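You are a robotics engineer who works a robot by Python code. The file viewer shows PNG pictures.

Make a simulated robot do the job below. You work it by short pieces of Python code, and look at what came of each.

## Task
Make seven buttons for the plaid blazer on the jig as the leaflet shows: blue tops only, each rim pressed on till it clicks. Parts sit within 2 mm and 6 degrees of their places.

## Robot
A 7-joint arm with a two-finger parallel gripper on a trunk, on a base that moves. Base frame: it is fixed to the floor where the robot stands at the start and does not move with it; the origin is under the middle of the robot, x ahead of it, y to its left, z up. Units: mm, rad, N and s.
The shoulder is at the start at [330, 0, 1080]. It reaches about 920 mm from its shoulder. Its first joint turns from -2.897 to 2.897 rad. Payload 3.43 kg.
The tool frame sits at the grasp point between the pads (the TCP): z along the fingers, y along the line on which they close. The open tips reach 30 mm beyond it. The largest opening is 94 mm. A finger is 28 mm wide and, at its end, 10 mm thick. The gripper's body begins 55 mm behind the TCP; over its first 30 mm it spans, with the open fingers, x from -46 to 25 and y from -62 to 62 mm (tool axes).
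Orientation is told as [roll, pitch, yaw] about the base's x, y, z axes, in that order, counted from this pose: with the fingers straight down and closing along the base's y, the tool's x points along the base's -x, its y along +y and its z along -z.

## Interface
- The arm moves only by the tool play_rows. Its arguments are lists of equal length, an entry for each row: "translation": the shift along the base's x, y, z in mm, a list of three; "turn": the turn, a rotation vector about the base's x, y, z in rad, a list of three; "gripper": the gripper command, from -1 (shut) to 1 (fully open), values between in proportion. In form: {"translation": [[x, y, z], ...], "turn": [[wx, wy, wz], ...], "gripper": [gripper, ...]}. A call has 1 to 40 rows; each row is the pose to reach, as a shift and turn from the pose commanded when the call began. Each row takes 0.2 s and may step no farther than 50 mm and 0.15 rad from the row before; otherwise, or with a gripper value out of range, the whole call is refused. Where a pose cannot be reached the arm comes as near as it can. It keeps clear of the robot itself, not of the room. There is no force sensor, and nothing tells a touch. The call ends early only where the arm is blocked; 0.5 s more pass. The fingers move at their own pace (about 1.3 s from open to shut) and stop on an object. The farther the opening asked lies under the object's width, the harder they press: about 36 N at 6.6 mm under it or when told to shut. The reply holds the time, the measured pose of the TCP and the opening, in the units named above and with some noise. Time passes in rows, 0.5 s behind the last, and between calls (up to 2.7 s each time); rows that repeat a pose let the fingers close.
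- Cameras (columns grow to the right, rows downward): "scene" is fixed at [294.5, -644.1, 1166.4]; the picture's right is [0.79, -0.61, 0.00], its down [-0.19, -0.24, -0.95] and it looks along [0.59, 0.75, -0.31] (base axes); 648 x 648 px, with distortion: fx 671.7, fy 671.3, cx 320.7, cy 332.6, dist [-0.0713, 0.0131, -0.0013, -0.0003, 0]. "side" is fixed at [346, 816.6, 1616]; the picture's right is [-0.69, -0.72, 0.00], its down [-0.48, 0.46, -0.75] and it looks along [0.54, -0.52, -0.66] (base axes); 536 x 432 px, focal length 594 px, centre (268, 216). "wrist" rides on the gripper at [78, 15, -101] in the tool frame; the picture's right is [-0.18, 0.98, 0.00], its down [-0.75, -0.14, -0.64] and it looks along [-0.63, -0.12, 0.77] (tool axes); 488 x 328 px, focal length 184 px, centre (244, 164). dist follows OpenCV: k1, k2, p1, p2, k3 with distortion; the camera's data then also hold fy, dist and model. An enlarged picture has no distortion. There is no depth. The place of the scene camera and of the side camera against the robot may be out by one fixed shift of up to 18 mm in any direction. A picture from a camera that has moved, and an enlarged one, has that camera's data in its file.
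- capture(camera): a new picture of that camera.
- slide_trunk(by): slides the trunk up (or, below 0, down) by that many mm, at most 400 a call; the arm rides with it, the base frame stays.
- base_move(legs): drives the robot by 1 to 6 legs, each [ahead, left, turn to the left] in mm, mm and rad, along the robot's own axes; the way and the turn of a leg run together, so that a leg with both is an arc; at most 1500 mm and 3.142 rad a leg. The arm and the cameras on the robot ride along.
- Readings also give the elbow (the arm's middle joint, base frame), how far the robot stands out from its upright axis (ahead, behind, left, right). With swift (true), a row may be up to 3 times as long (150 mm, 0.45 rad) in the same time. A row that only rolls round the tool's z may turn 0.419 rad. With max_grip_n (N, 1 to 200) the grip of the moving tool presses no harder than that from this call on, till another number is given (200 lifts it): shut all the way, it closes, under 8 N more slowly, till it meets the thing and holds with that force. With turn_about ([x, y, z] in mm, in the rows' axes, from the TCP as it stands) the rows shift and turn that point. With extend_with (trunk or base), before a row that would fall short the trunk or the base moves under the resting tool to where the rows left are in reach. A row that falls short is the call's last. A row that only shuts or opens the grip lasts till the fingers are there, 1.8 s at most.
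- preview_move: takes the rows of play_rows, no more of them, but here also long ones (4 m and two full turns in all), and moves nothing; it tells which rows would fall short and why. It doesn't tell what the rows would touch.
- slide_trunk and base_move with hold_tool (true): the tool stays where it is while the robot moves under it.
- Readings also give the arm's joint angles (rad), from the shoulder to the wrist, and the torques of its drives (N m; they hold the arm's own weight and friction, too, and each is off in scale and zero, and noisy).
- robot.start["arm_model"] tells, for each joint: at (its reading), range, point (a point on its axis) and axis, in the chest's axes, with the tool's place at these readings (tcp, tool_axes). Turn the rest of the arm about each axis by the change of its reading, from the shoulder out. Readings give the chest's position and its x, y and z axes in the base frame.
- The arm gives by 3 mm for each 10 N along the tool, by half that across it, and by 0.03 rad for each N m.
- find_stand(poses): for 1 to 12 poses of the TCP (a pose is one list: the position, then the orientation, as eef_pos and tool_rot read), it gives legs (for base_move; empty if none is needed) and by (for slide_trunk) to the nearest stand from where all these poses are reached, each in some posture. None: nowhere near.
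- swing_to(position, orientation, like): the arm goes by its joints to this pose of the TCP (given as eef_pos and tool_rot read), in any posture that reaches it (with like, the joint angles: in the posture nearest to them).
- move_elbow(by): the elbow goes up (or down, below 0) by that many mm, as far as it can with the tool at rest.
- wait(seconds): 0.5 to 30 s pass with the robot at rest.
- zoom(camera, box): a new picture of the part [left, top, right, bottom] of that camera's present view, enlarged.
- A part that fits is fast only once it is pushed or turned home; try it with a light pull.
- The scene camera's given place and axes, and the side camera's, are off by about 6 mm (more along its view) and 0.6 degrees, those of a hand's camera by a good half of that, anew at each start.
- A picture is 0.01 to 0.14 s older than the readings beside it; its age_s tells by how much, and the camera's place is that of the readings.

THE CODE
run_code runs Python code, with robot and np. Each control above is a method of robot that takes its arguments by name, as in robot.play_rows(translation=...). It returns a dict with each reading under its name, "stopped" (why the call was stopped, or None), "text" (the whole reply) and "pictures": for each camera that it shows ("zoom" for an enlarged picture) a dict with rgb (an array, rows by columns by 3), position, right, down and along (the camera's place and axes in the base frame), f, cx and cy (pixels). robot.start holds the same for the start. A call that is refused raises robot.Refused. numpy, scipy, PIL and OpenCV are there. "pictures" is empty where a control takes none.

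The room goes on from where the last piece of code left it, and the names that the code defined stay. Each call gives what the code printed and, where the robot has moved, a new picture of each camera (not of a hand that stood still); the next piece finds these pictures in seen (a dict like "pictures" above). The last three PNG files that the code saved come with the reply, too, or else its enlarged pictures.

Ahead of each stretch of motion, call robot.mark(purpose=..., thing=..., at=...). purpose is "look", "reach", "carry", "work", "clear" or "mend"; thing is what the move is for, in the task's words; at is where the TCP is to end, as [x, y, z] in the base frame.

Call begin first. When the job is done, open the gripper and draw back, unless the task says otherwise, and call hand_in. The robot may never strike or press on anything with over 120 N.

Request:
begin()

```text
The code runs in /workdir/runs/start0.
time: 0.0
eef_pos: [415.0, -227.8, 1020.6]
tool_rot: [0.001, 0.001, 0.001]
gripper_width: 94.1
joint angles: [0.195, 1.539, 1.037, 2.354, -1.944, -1.962, -2.616]
joint torques: [-0.42, 21.79, -6.58, -1.11, -1.26, -0.09, 0.1]
elbow: [687.4, -102.9, 1091.5]
trunk travel left (down, up): [-275.0, 335.0]
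robot x, y, heading: [0.2, 0.0, -0.001]
stands out: [764.0, 450.0, 290.0, 336.0]
chest position: [330.3, 0.2, 1079.3]
chest axes: [[1.0, 0.0, -0.0002], [0.0, 1.0, 0.0], [0.0002, 0.0, 1.0]]
at 0 s; pictures: scene, wrist, side
```

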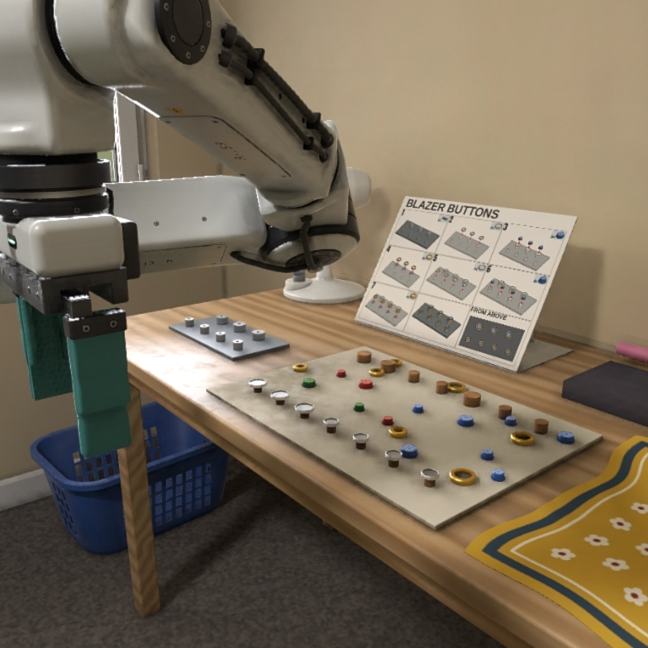

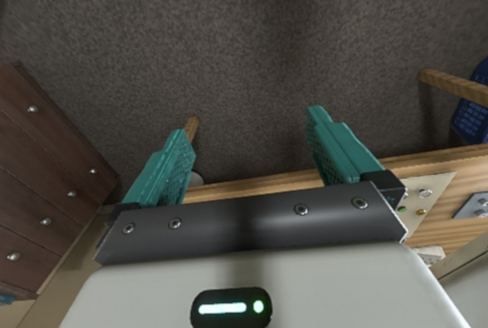

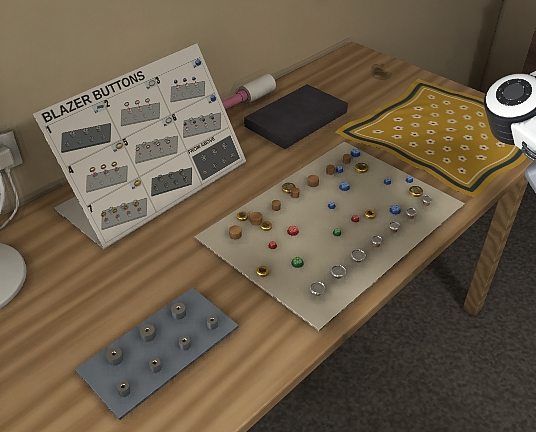

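```python
from PIL import Image
import cv2, os
def save(p,name):
    Image.fromarray(np.asarray(p['rgb']).astype(np.uint8)).save(name)
r=robot.zoom(camera='scene',box=[350,180,590,390])
print(r['text'])
p=r['pictures']['zoom']; print({k:(v if k!='rgb' else np.asarray(v).shape) for k,v in p.items()})
save(p,'a.png')
r=robot.zoom(camera='side',box=[25,35,255,255]);save(r['pictures']['zoom'],'b.png')
print(robot.start.keys())
print(robot.start['arm_model'])
```

```text
2.66 times; it has an f, cx and cy of its own
{'position': array([ 294.5, -644.1, 1166.4]), 'right': array([ 0.7885, -0.615 ,  0.    ]), 'down': array([-0.1886, -0.2418, -0.9518]), 'along': array([ 0.5854,  0.7505, -0.3066]), 'f': 1783.8, 'cx': -78.0, 'cy': 452.0, 'age_s': 0.061, 'rgb': (648, 648, 3)}
dict_keys(['stopped', 'text', 'time', 'eef_pos', 'tool_rot', 'gripper_width', 'joint angles', 'joint torques', 'elbow', 'trunk travel left (down, up)', 'robot x, y, heading', 'stands out', 'chest position', 'chest axes', 'pictures', 'arm_model'])
{'at': [0.19495, 1.54025, 1.03725, 2.35445, -1.9443, -1.96245, -2.61607], 'range': [[-2.86234, 2.86234], [-1.15192, 2.16421], [-2.56563, 2.56563], [0.03491, 2.56563], [-2.86234, 2.86234], [-2.00713, 2.00713], [-3.00197, 3.00197]], 'point': [[-0.2, 0.0, 100.3], [-0.2, 0.0, 0.3], [109.0, -21.5, -3.1], [357.9, -103.6, 8.1], [295.8, -180.0, 60.9], [84.5, -227.9, 146.3], [84.5, -227.9, 76.3]], 'axis': [[0.0002, 0.0, -1.0], [-0.1938, -0.981, 0.0], [0.9806, -0.1937, -0.0304], [-0.1242, -0.4939, -0.8606], [-0.7996, -0.4638, 0.3815], [-0.5018, 0.865, -0.0001], [0.0002, 0.0, -1.0]], 'slides': [False, False, False, False, False, False, False], 'tcp': [84.5, -227.9, -58.7], 'tool_axes': [[-1.0, 0.0, -0.0002], [0.0, 1.0, 0.0], [0.0002, 0.0, -1.0]]}
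at 0 s; pictures: a.png, b.png
```

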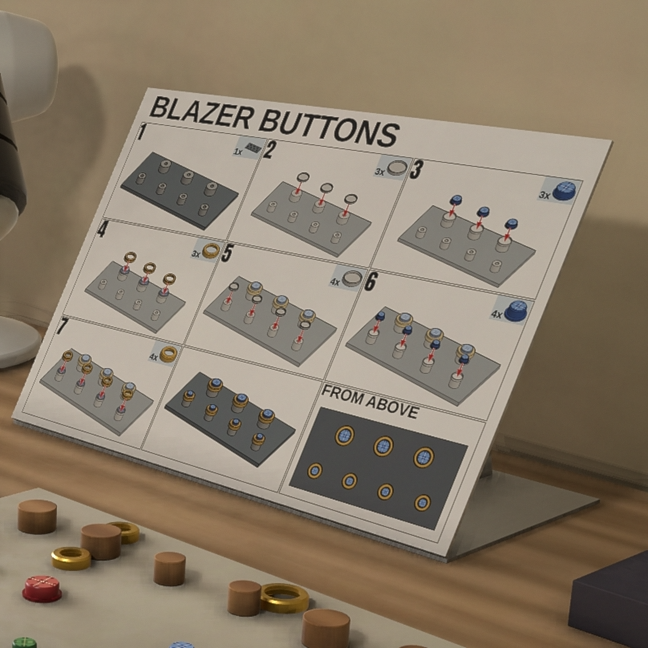

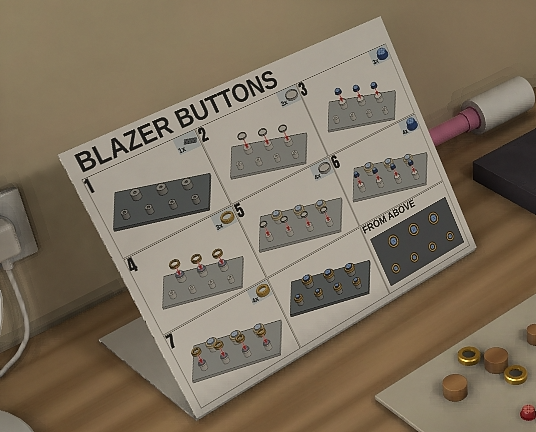

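```python
def zz(cam,box,name=None):
    r=robot.zoom(camera=cam,box=box); p=r['pictures']['zoom']
    if name: save(p,name)
    return p
p=zz('scene',[385,200,495,310],'a.png')
p=zz('scene',[465,210,575,320],'b.png')
p=zz('scene',[355,260,465,370],'c.png')
```

```text
at 0 s; pictures: a.png, b.png, c.png
```

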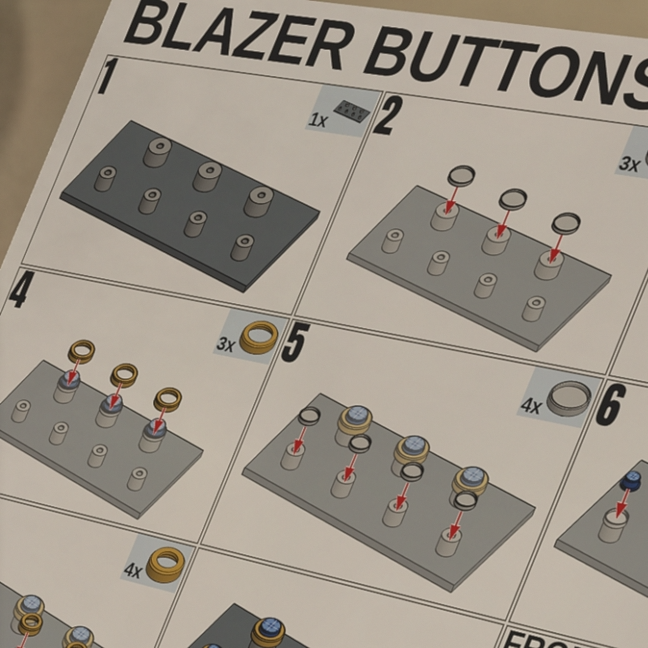

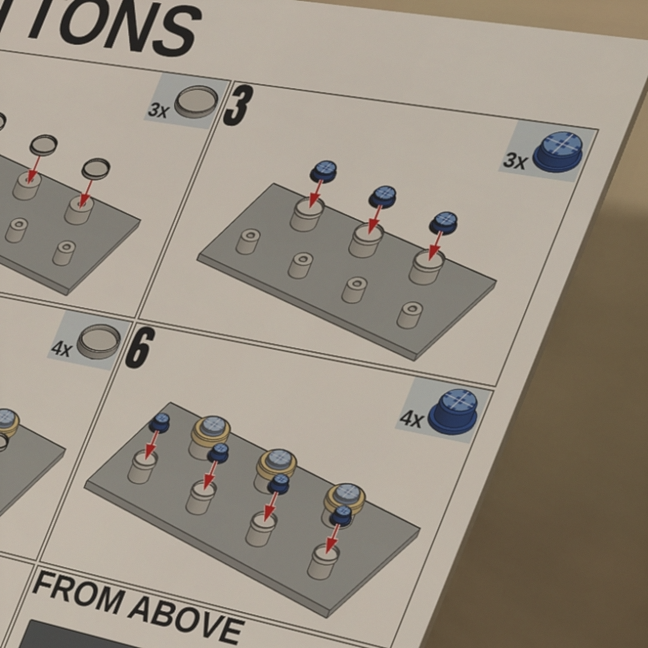

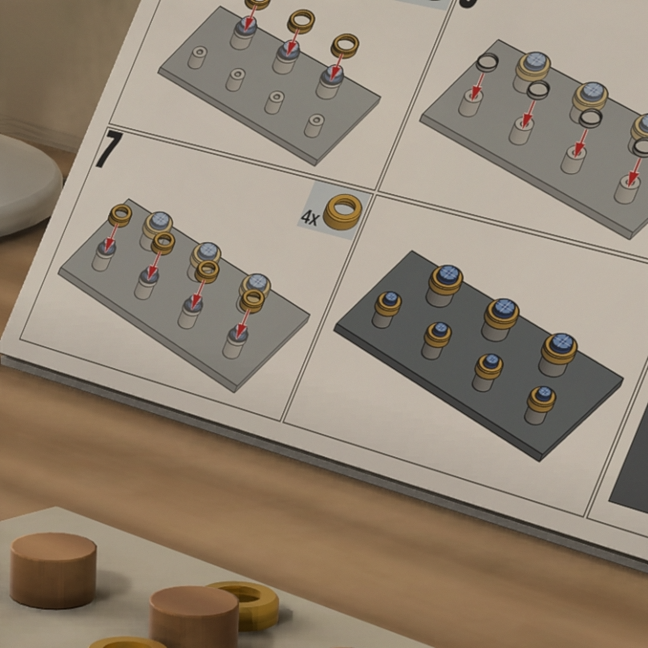

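```python
p=zz('scene',[435,265,545,375],'a.png')
p=zz('scene',[165,275,295,395],'b.png')
p=zz('side',[70,280,245,425],'c.png')
```

```text
at 0 s; pictures: a.png, b.png, c.png
```

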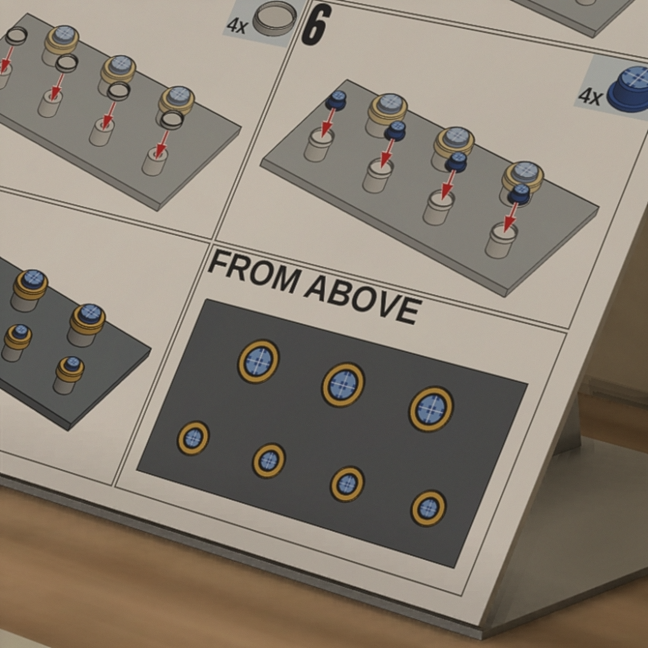

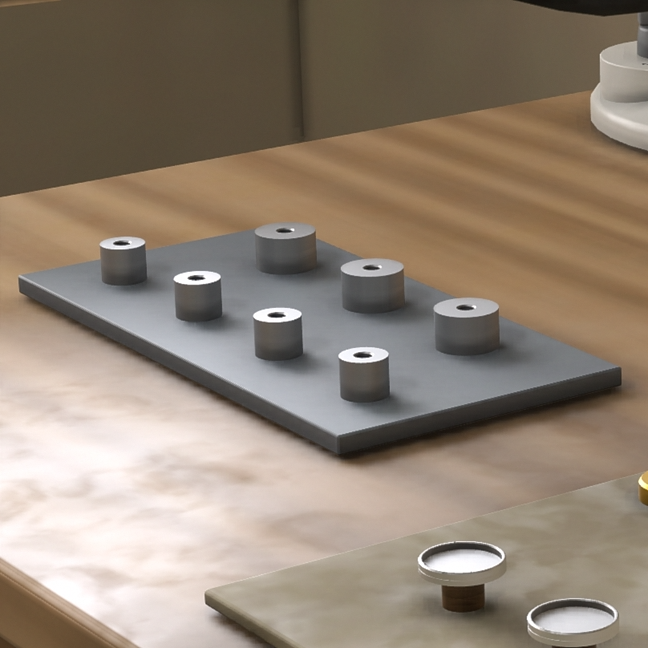

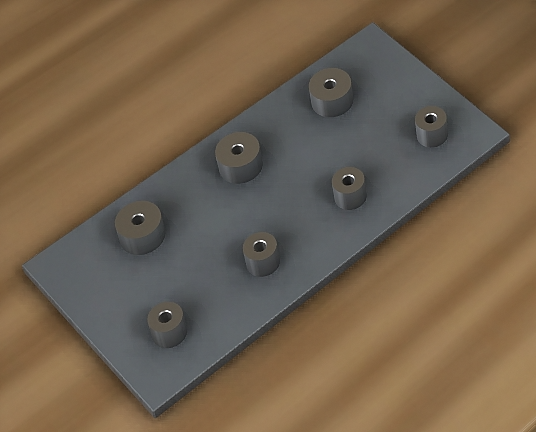

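```python
p=zz('scene',[235,320,415,470],'a.png')
p=zz('scene',[370,340,590,520],'b.png')
p=zz('side',[190,130,470,335],'c.png')
```

```text
at 0 s; pictures: a.png, b.png, c.png
```

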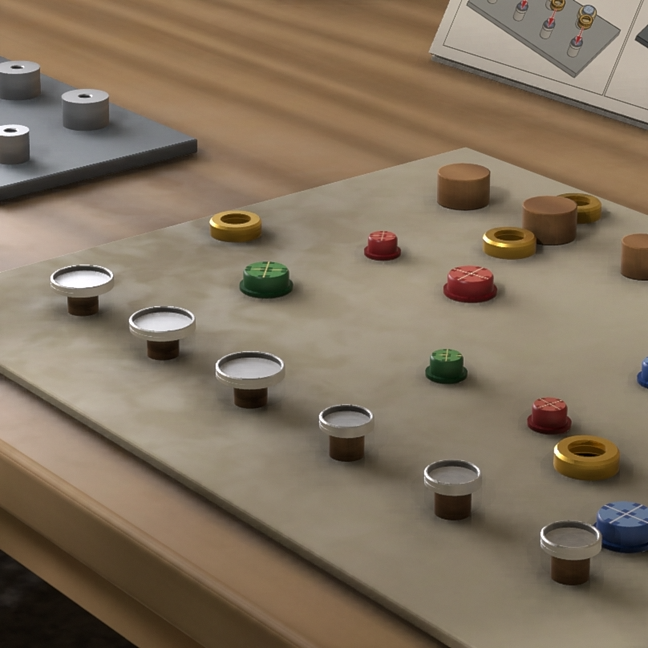

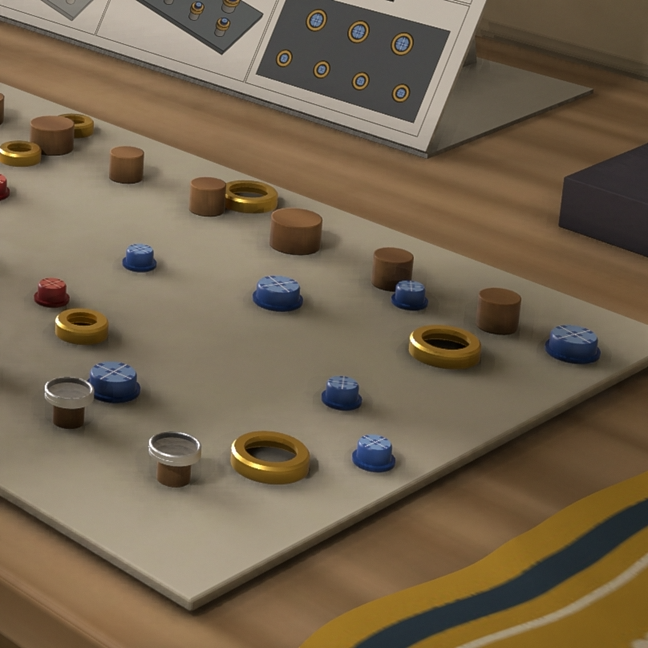

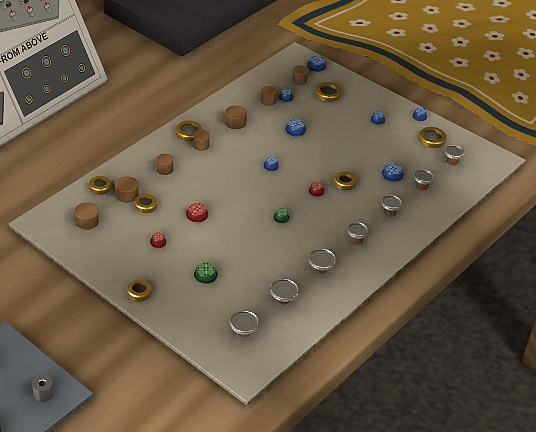

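```python
def big(cam,box,name,s=2):
    p=zz(cam,box)
    im=Image.fromarray(np.asarray(p['rgb']).astype(np.uint8))
    im=im.resize((im.width*s,im.height*s),Image.LANCZOS); im.save(name); return p
p=big('scene',[455,310,530,365],'a.png')
p=big('scene',[520,215,580,295],'b.png')
p=big('scene',[390,420,490,510],'c.png')
```

```text
at 0 s; pictures: a.png, b.png, c.png
```

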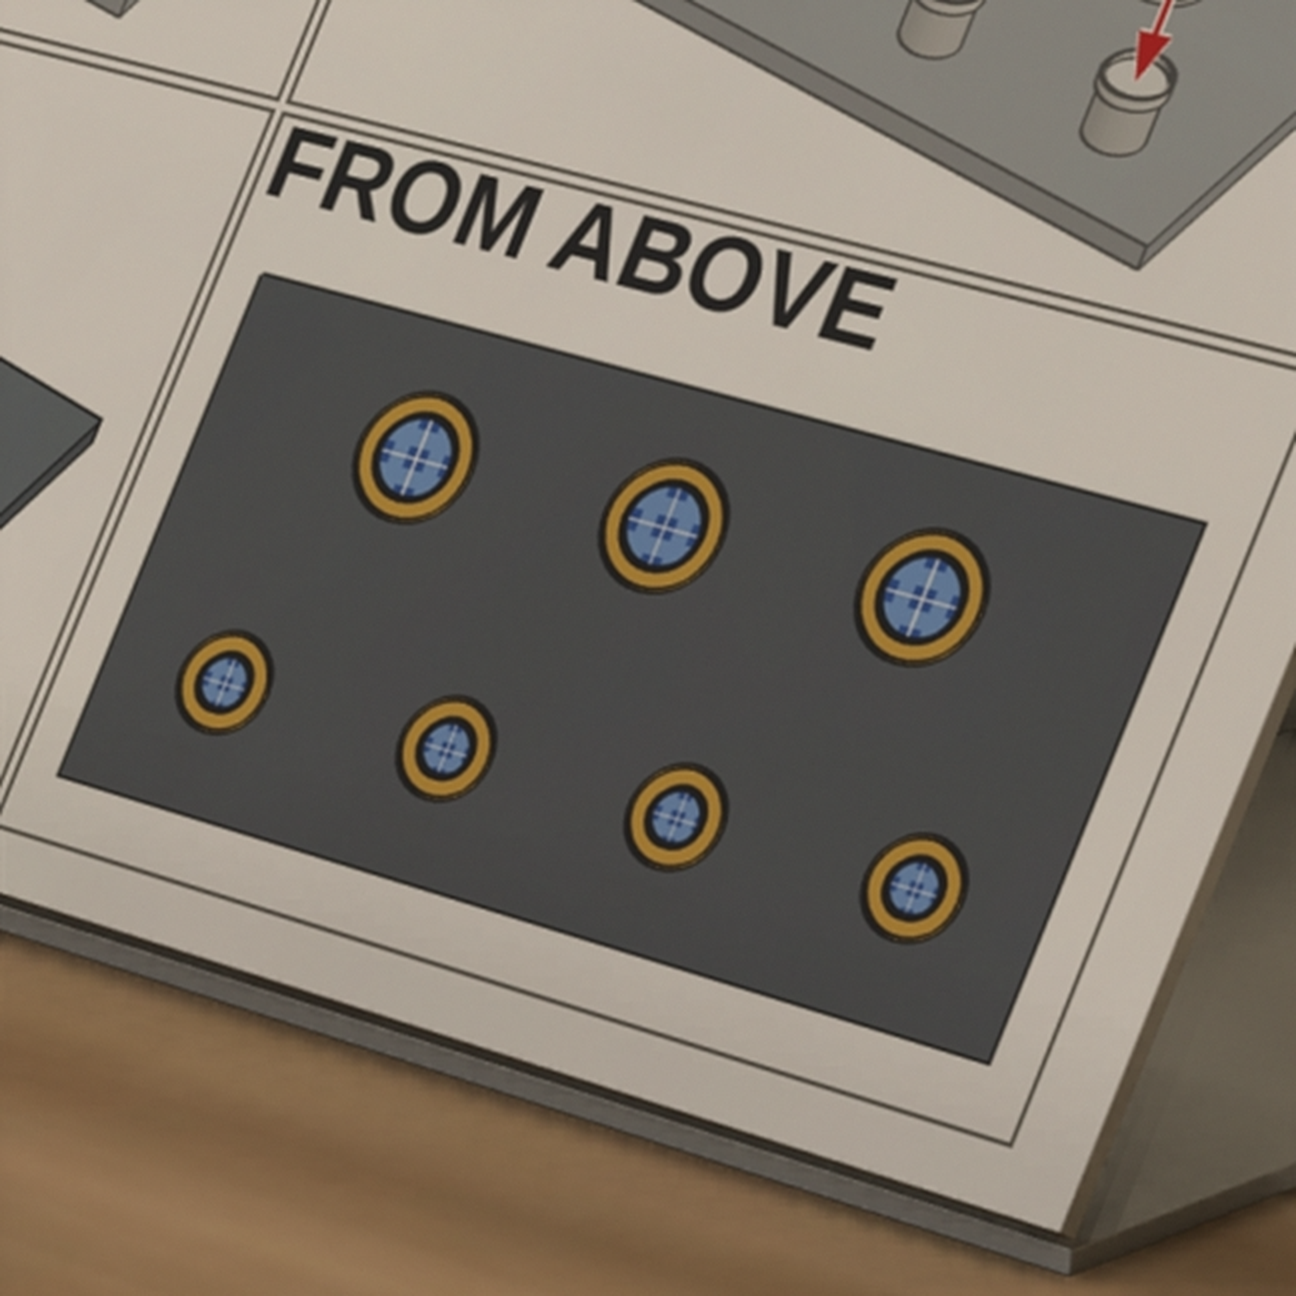

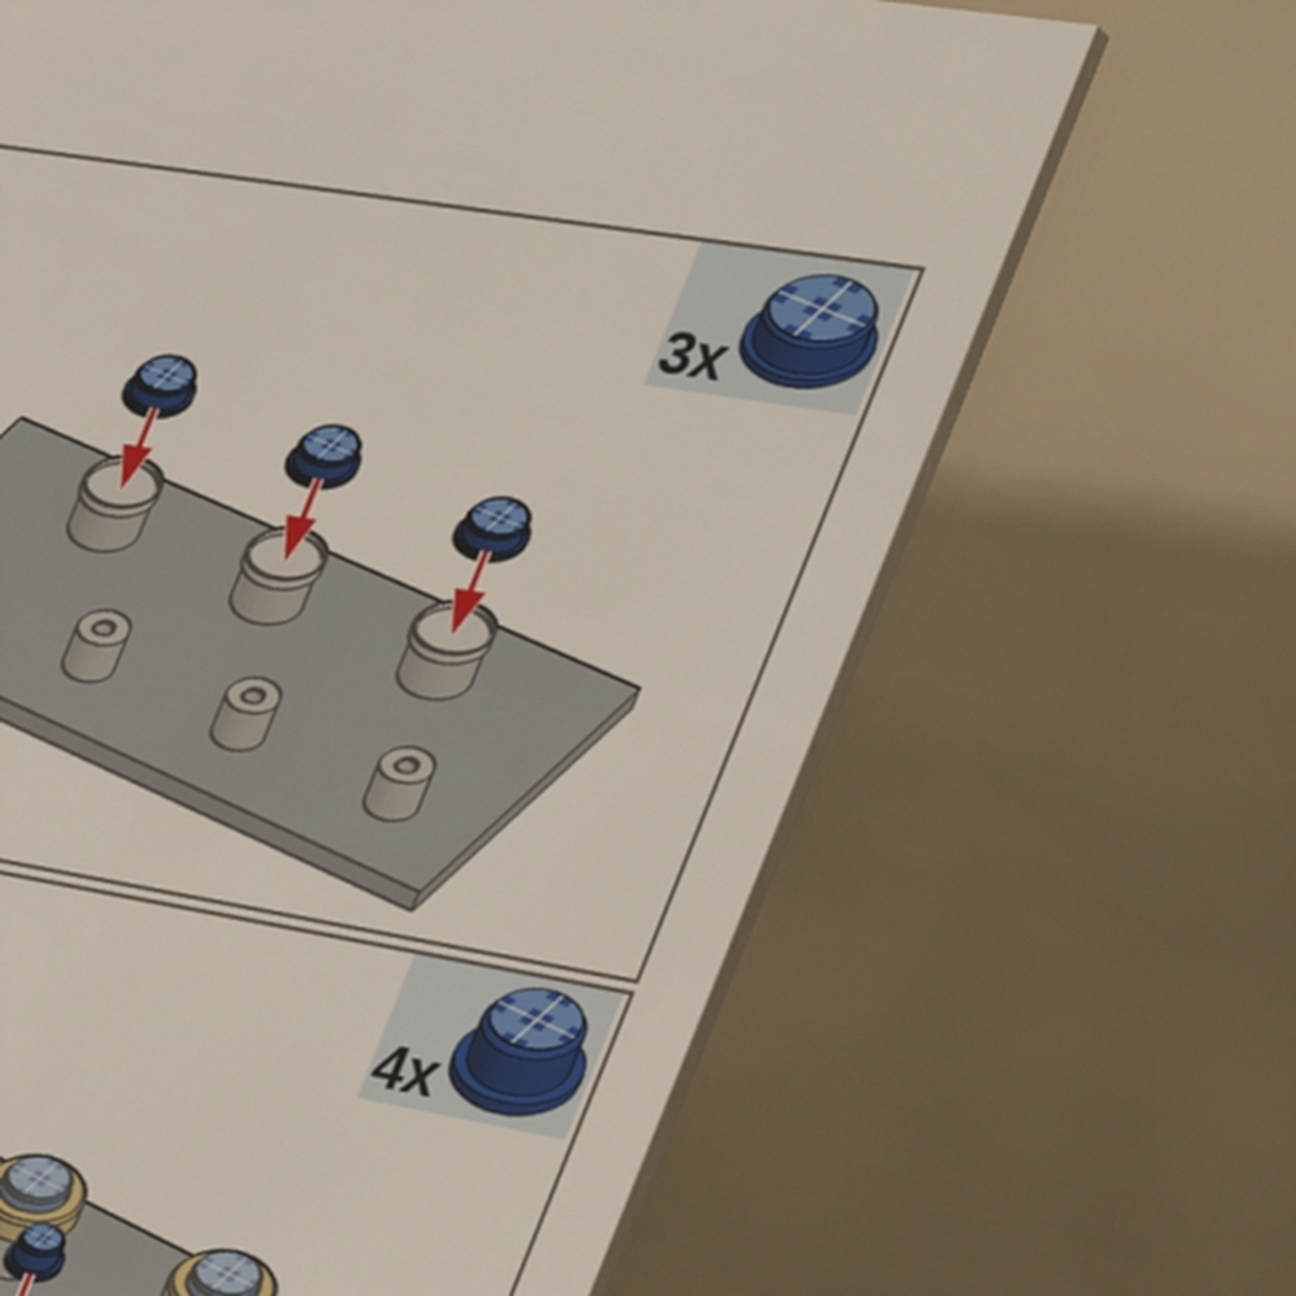

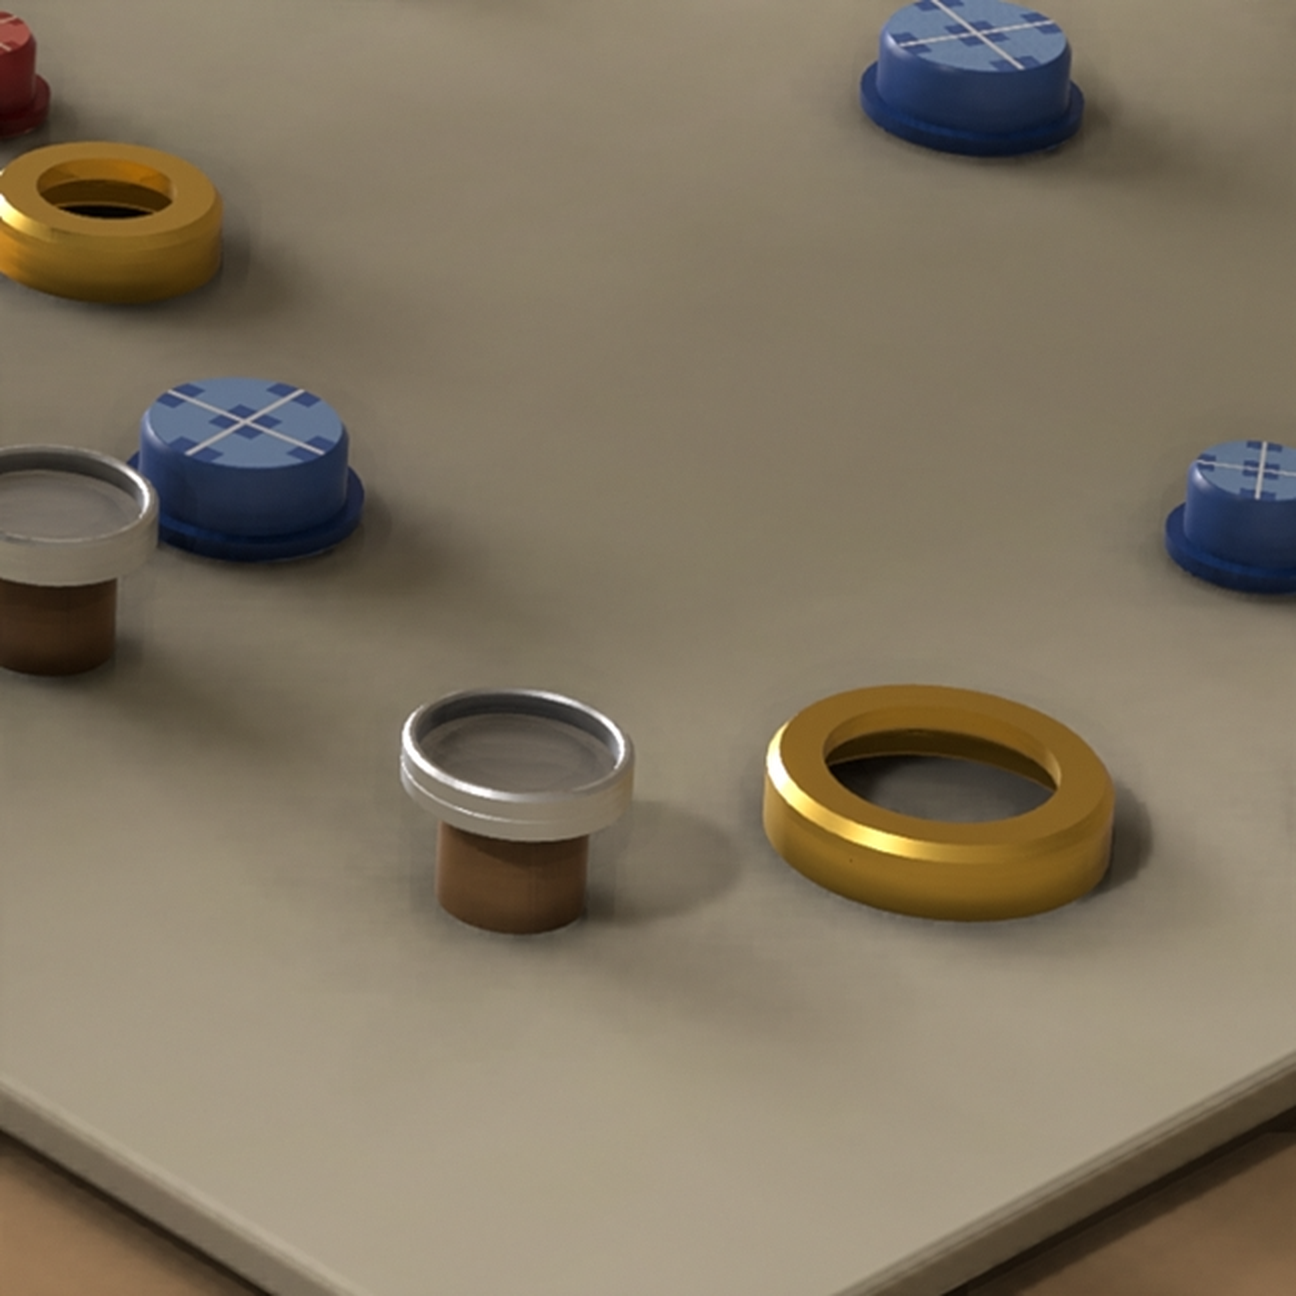

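```python
S0=robot.start['pictures']
for c in S0: print(c,{k:(v if k!='rgb' else np.asarray(v).shape) for k,v in S0[c].items()})
def Rof(p): return np.array([p['right'],p['down'],p['along']],float)
def ray(p,px):
    x=(px[0]-p['cx'])/p['f']; y=(px[1]-p['cy'])/p.get('fy',p['f'])
    if p.get('dist') is not None:
        K=np.array([[p['f'],0,p['cx']],[0,p.get('fy',p['f']),p['cy']],[0,0,1]])
        x,y=cv2.undistortPoints(np.array([[px]],float),K,np.array(p['dist'],float))[0,0]
    d=Rof(p).T@np.array([x,y,1.]); return np.array(p['position'],float),d/np.linalg.norm(d)
def tri(rs):
    A=np.zeros((3,3));b=np.zeros(3)
    for o,d in rs:
        M=np.eye(3)-np.outer(d,d);A+=M;b+=M@o
    X=np.linalg.solve(A,b)
    return X,[round(float(np.linalg.norm(np.cross(X-o,d))),2) for o,d in rs]
pa=zz('scene',[165,275,295,395]); pb=zz('side',[70,280,245,425])
A=[(122,243),(197,277),(278,315),(364,354),(285,230),(372,267),(467,307)]
B=[(165,316),(260,246),(348,180),(431,118),(138,219),(237,149),(329,84)]
for a,b in zip(A,B):
    print(tri([ray(pa,a),ray(pb,b)]))
A=[(20,278),(338,438),(621,368)];B=[(156,411),(509,135),(372,23)]
for a,b in zip(A,B):
    print(tri([ray(pa,a),ray(pb,b)]))
pa=zz('scene',[235,320,415,470]);pb=zz('side',[190,130,470,335]);pc=zz('scene',[370,340,590,520])
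for a,b in [((82,277),(244,320)),((162,319),(284,288)),((250,365),(321,258)),((346,416),(358,230)),((452,472),(392,202)),((571,534),(423,176))]:
    print(tri([ray(pa,a),ray(pb,b)]))
for a,b in [((175,444),(454,151)),((192,598),(525,160)),((573,334),(317,60))]:
    print(tri([ray(pc,a),ray(pb,b)]))
```

```text
scene {'position': array([ 294.5, -644.1, 1166.4]), 'right': array([ 0.7885, -0.615 ,  0.    ]), 'down': array([-0.1886, -0.2418, -0.9518]), 'along': array([ 0.5854,  0.7505, -0.3066]), 'f': 671.7, 'cx': 320.7, 'cy': 332.6, 'fy': 671.3, 'dist': array([-0.0713,  0.0131, -0.0013, -0.0003,  0.    ]), 'model': 'radial', 'age_s': 0.061, 'rgb': (648, 648, 3)}
wrist {'position': array([ 336.6, -212.1, 1120.9]), 'right': array([1.855e-01, 9.826e-01, 3.000e-04]), 'down': array([ 0.7536, -0.1425,  0.6416]), 'along': array([ 0.6306, -0.1187, -0.7669]), 'f': 184.2, 'cx': 244.0, 'cy': 164.0, 'age_s': 0.036, 'rgb': (328, 488, 3)}
side {'position': array([ 346. ,  816.6, 1616. ]), 'right': array([-0.6944, -0.7196,  0.    ]), 'down': array([-0.4758,  0.4592, -0.7501]), 'along': array([ 0.5398, -0.5209, -0.6613]), 'f': 593.5, 'cx': 268.0, 'cy': 216.0, 'age_s': 0.053, 'rgb': (432, 536, 3)}
(array([912.19769377, 606.04983371, 755.45467697]), [2.82, 2.82])
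(array([912.8495058 , 540.93221749, 755.98899641]), [2.85, 2.85])
(array([914.07693696, 475.91030406, 756.00173681]), [2.52, 2.52])
(array([914.74621699, 410.8601644 , 756.82775625]), [2.28, 2.28])
(array([977.80023442, 580.98697049, 755.22297667]), [2.62, 2.62])
(array([978.80520311, 510.0072841 , 755.66239724]), [2.27, 2.27])
(array([980.21222386, 439.1025658 , 755.8310053 ]), [2.11, 2.11])
(array([878.17687729, 638.18994924, 737.9310993 ]), [3.65, 3.65])
(array([882.02392452, 376.63940537, 739.75292154]), [2.18, 2.18])
(array([1013.89929503,  379.66895595,  738.97855153]), [1.84, 1.84])
(array([833.51470983, 213.97840348, 756.6971645 ]), [0.88, 0.88])
(array([834.3508692 , 151.6807905 , 756.95484188]), [0.8, 0.8])
(array([835.83589471,  89.94336807, 756.77560631]), [0.75, 0.75])
(array([835.76192602,  27.06394313, 756.87912948]), [1.15, 1.15])
(array([836.70997617, -35.60174419, 757.4498009 ]), [0.62, 0.62])
(array([838.86661262, -97.48530544, 757.1464667 ]), [0.36, 0.36])
(array([ 839.60881984, -160.34281351,  757.46157351]), [0.01, 0.01])
(array([ 780.41764573, -225.30974766,  741.82864536]), [0.33, 0.33])
(array([1077.051516  , -195.70885782,  749.76991359]), [0.75, 0.75])
at 0 s; pictures: 018_zoom.png, 019_zoom.png, 020_zoom.png
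```

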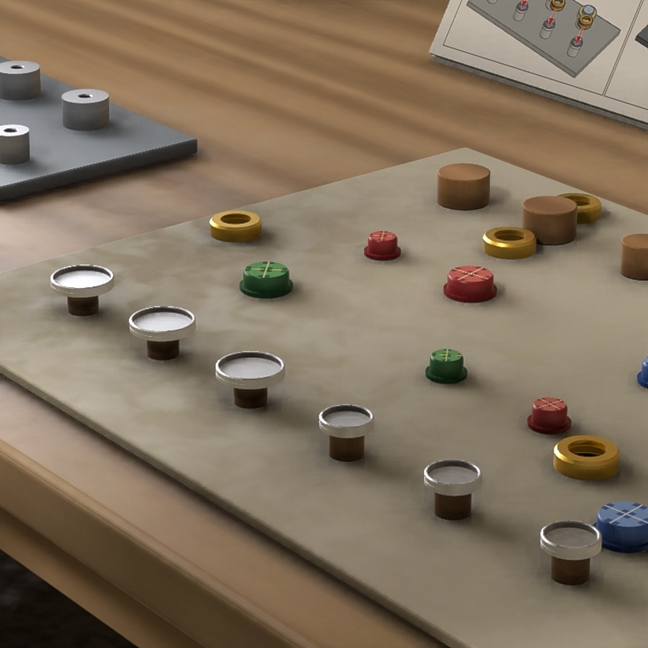

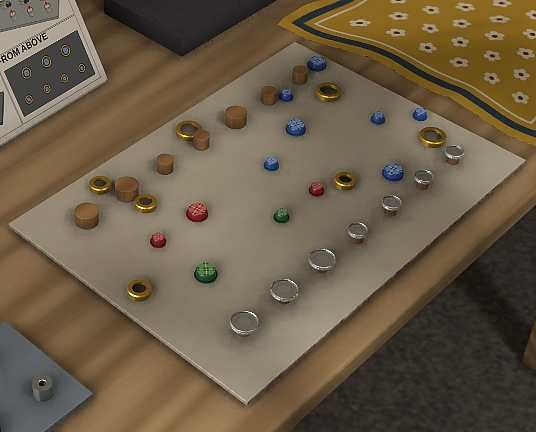

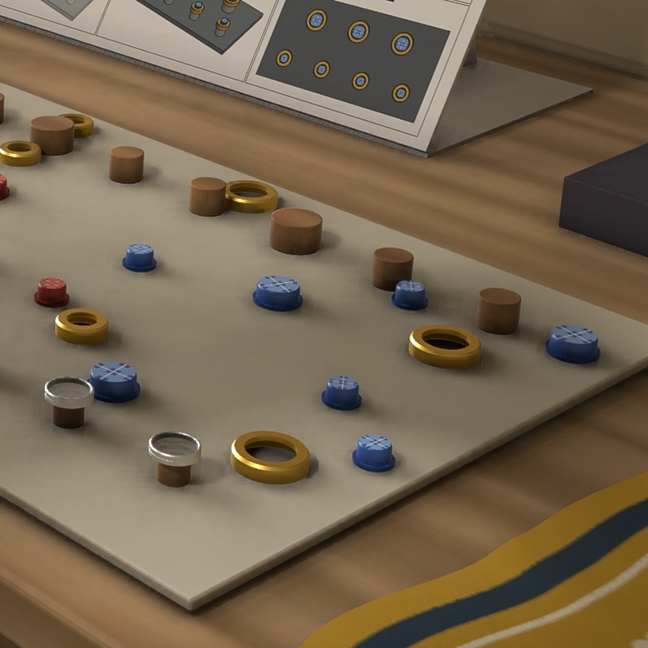

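```python
def onz(p,px,z):
    o,d=ray(p,px); return o+d*(z-o[2])/d[2]
def proj(p,X):
    X=np.asarray(X,float); Y=(X-np.array(p['position']))@Rof(p).T
    x=Y[...,0]/Y[...,2]; y=Y[...,1]/Y[...,2]
    if p.get('dist') is not None:
        k1,k2,p1,p2,k3=p['dist']; r2=x*x+y*y; s=1+k1*r2+k2*r2**2+k3*r2**3
        x,y=x*s+2*p1*x*y+p2*(r2+2*x*x), y*s+p1*(r2+2*y*y)+2*p2*x*y
    return np.stack([p['f']*x+p['cx'],p.get('fy',p['f'])*y+p['cy']],-1)
side_px={'TL1':(393,169),'TL2':(296,125),'TL3':(317,61),'TS1':(271,161),'TS2':(378,115),'TS3':(420,112),'TS4':(287,93),
 'RL1':(188,128),'RL2':(328,89),'RL3':(432,134),'RS1':(139,287),'RS2':(100,182),'RS3':(146,201),'RS4':(344,178),
 'G1':(206,269),'G2':(282,213),'Rd1':(197,209),'Rd2':(158,238),'Rd3':(316,186)}
rough={k:onz(pb,v,749) for k,v in side_px.items()}
for k,v in {'W1':(86,211),'W2':(126,184),'W3':(165,159),'W4':(201,135),'W5':(235,113),'W6':(269,91),'W7':(300,70)}.items(): rough[k]=onz(pb,v,757)
for k,v in zip(['BL1','BL2','BL3','BS1','BS2','BS3','BS4'],[(833.5,214,757),(834.4,151.7,757),(835.8,90,757),(835.8,27,757),(836.7,-35.6,757),(838.9,-97.5,757),(839.6,-160.3,757)]): rough[k]=np.array(v)
for k,v in zip(['PS1','PS2','PS3','PS4','PL1','PL2','PL3'],[(912.2,606,755.5),(912.8,541,756),(914,476,756),(914.7,410.9,756.8),(977.8,581,755.2),(978.8,510,755.7),(980.2,439.1,755.8)]): rough[k]=np.array(v)
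for k in rough: print(k,rough[k].round(1))
def zoom_at(cam,X,mag=6):
    P=S0[cam]; c=proj(P,X); h,w=P['rgb'].shape[:2]
    bw,bh=w/mag,h/mag
    l=min(max(c[0]-bw/2,0),w-bw); t=min(max(c[1]-bh/2,0),h-bh)
    return robot.zoom(camera=cam,box=[float(l),float(t),float(l+bw),float(t+bh)])['pictures']['zoom']
Z0={}
for k in rough:
    Z0[k]={c:zoom_at(c,rough[k]) for c in ['scene','side']}
def crop(p,X,half=110,s=2):
    c=proj(p,X); im=np.asarray(p['rgb']).astype(np.uint8)
    M=np.array([[s,0,half*s-s*c[0]],[0,s,half*s-s*c[1]]],float)
    return cv2.warpAffine(im,M,(2*half*s,2*half*s),flags=cv2.INTER_CUBIC)
def sheet(ims,names,cols,fn):
    h,w=ims[0].shape[:2]; rows=(len(ims)+cols-1)//cols
    out=np.zeros((rows*h,cols*w,3),np.uint8)
    for i,(im,n) in enumerate(zip(ims,names)):
        im=im.copy(); cv2.putText(im,n,(4,18),cv2.FONT_HERSHEY_SIMPLEX,0.6,(255,255,255),2)
        out[i//cols*h:(i//cols+1)*h,i%cols*w:(i%cols+1)*w]=im
    Image.fromarray(out).save(fn)
ks=[k for k in rough if k[0] in 'TB' or k[:2] in('RL','RS')]
sheet([crop(Z0[k]['scene'],rough[k],100,1) for k in ks],ks,7,'a.png')
sheet([crop(Z0[k]['side'],rough[k],50*2,1) for k in ks],ks,7,'b.png')
```

```text
TL1 [875.  -90.8 749. ]
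TL2 [1008.   -72.4  749. ]
TL3 [1077.2 -195.7  749. ]
TS1 [983.9   1.1 749. ]
TS2 [ 950.4 -160.8  749. ]
TS3 [ 917.9 -203.2  749. ]
TS4 [1058.6 -114.1  749. ]
RL1 [1095.9   27.2  749. ]
RL2 [1027.8 -158.1  749. ]
RL3 [ 881.8 -177.9  749. ]
RS1 [944.3 254.2 749. ]
RS2 [1096.3  171.8  749. ]
RS3 [1035.8  156.2  749. ]
RS4 [904.8 -36.9 749. ]
G1 [913.8 184.8 749. ]
G2 [915.4  60.2 749. ]
Rd1 [986.2 124.1 749. ]
Rd2 [983.2 188.5 749. ]
Rd3 [918.3  -2.6 749. ]
W1 [1063.9  221.8  757. ]
W2 [1066.2  158.7  757. ]
W3 [1066.8   95.4  757. ]
W4 [1068.6   32.8  757. ]
W5 [1069.6  -28.3  757. ]
W6 [1070.5  -92.3  757. ]
W7 [1072.8 -155.1  757. ]
BL1 [833.5 214.  757. ]
BL2 [834.4 151.7 757. ]
BL3 [835.8  90.  757. ]
BS1 [835.8  27.  757. ]
BS2 [836.7 -35.6 757. ]
BS3 [838.9 -97.5 757. ]
BS4 [ 839.6 -160.3  757. ]
PS1 [912.2 606.  755.5]
PS2 [912.8 541.  756. ]
PS3 [914 476 756]
PS4 [914.7 410.9 756.8]
PL1 [977.8 581.  755.2]
PL2 [978.8 510.  755.7]
PL3 [980.2 439.1 755.8]
at 0 s; pictures: a.png, b.png
```

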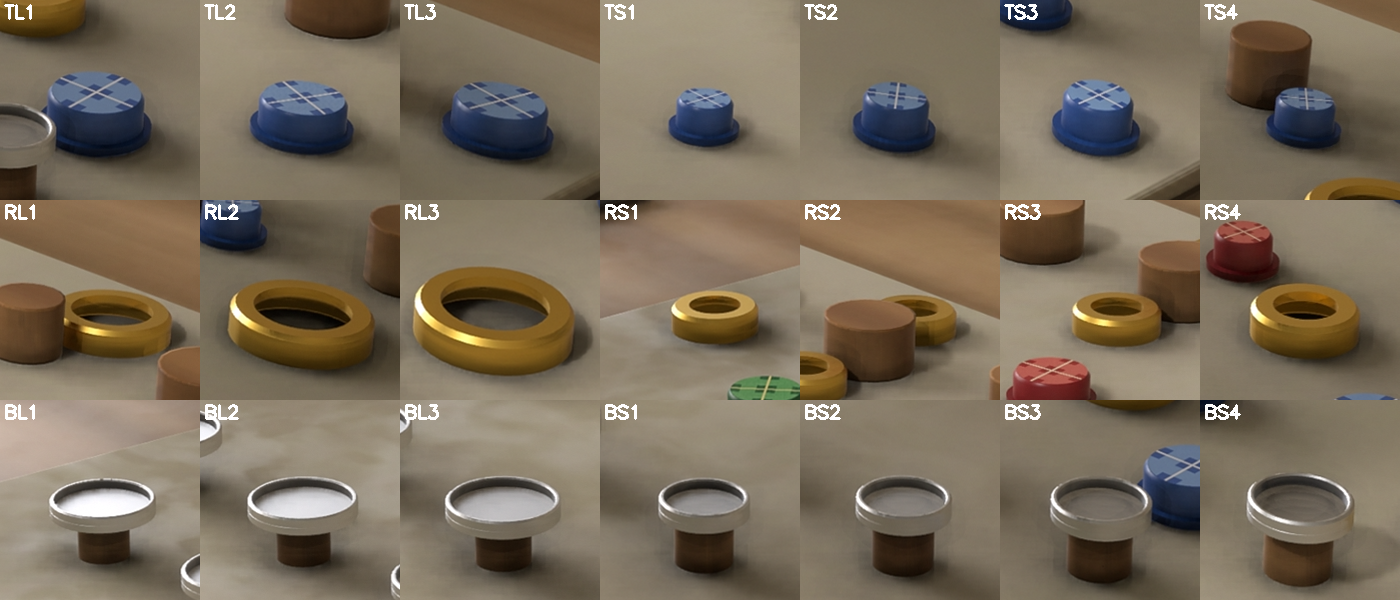

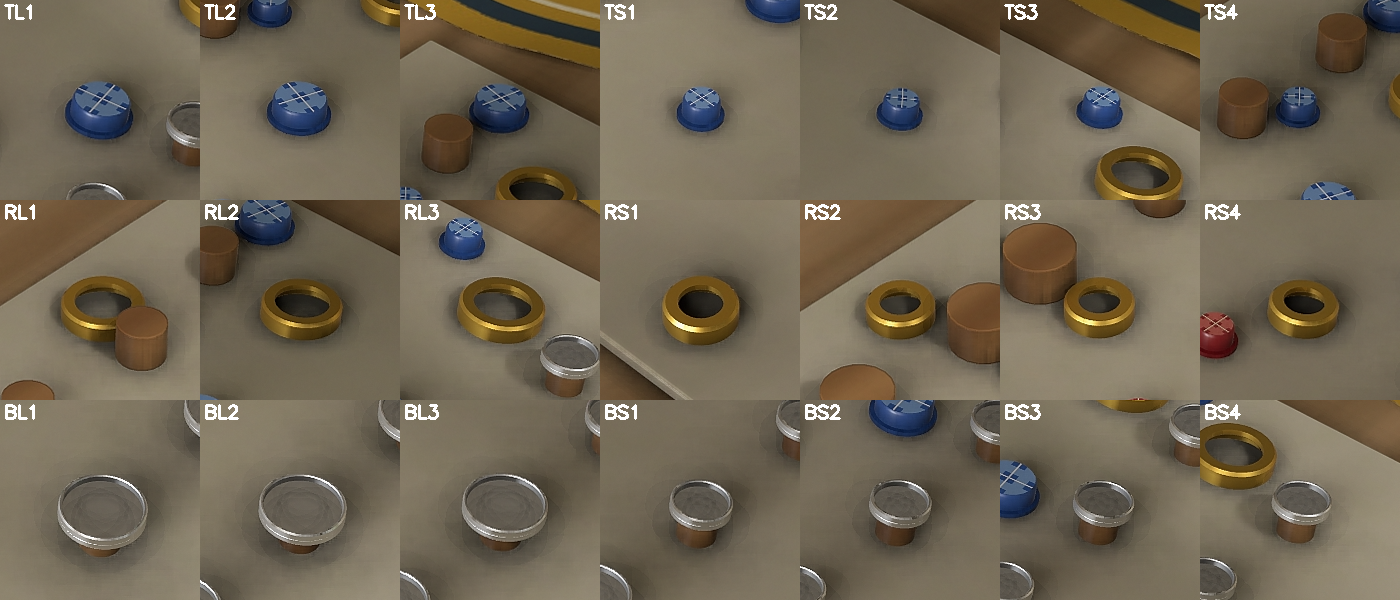

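```python
def gridcrop(p,X,half=80,s=4):
    im=crop(p,X,half,s)
    c=proj(p,X)
    d=float(np.dot(np.asarray(X)-p['position'],p['along']))
    cv2.putText(im,'%.1f px/mm'%(p['f']/d*s),(4,im.shape[0]-8),cv2.FONT_HERSHEY_SIMPLEX,0.6,(255,255,255),2)
    return im
ks=['TL1','TS3','RL3','RS4']
sheet([gridcrop(Z0[k]['scene'],rough[k],90,3) for k in ks],ks,2,'a.png')
ks=['BL3','BS1','PL3','PS4']
sheet([gridcrop(Z0[k]['scene'],rough[k]-[0,0,4],80,4) for k in ks],ks,2,'b.png')
ks=['BL1','BS1','PL1','PS1','TL1','TS1','RL3','RS1']
sheet([gridcrop(Z0[k]['side'],rough[k]-[0,0,3],55,4) for k in ks],ks,4,'c.png')
```

```text
at 0 s; pictures: a.png, b.png, c.png
```

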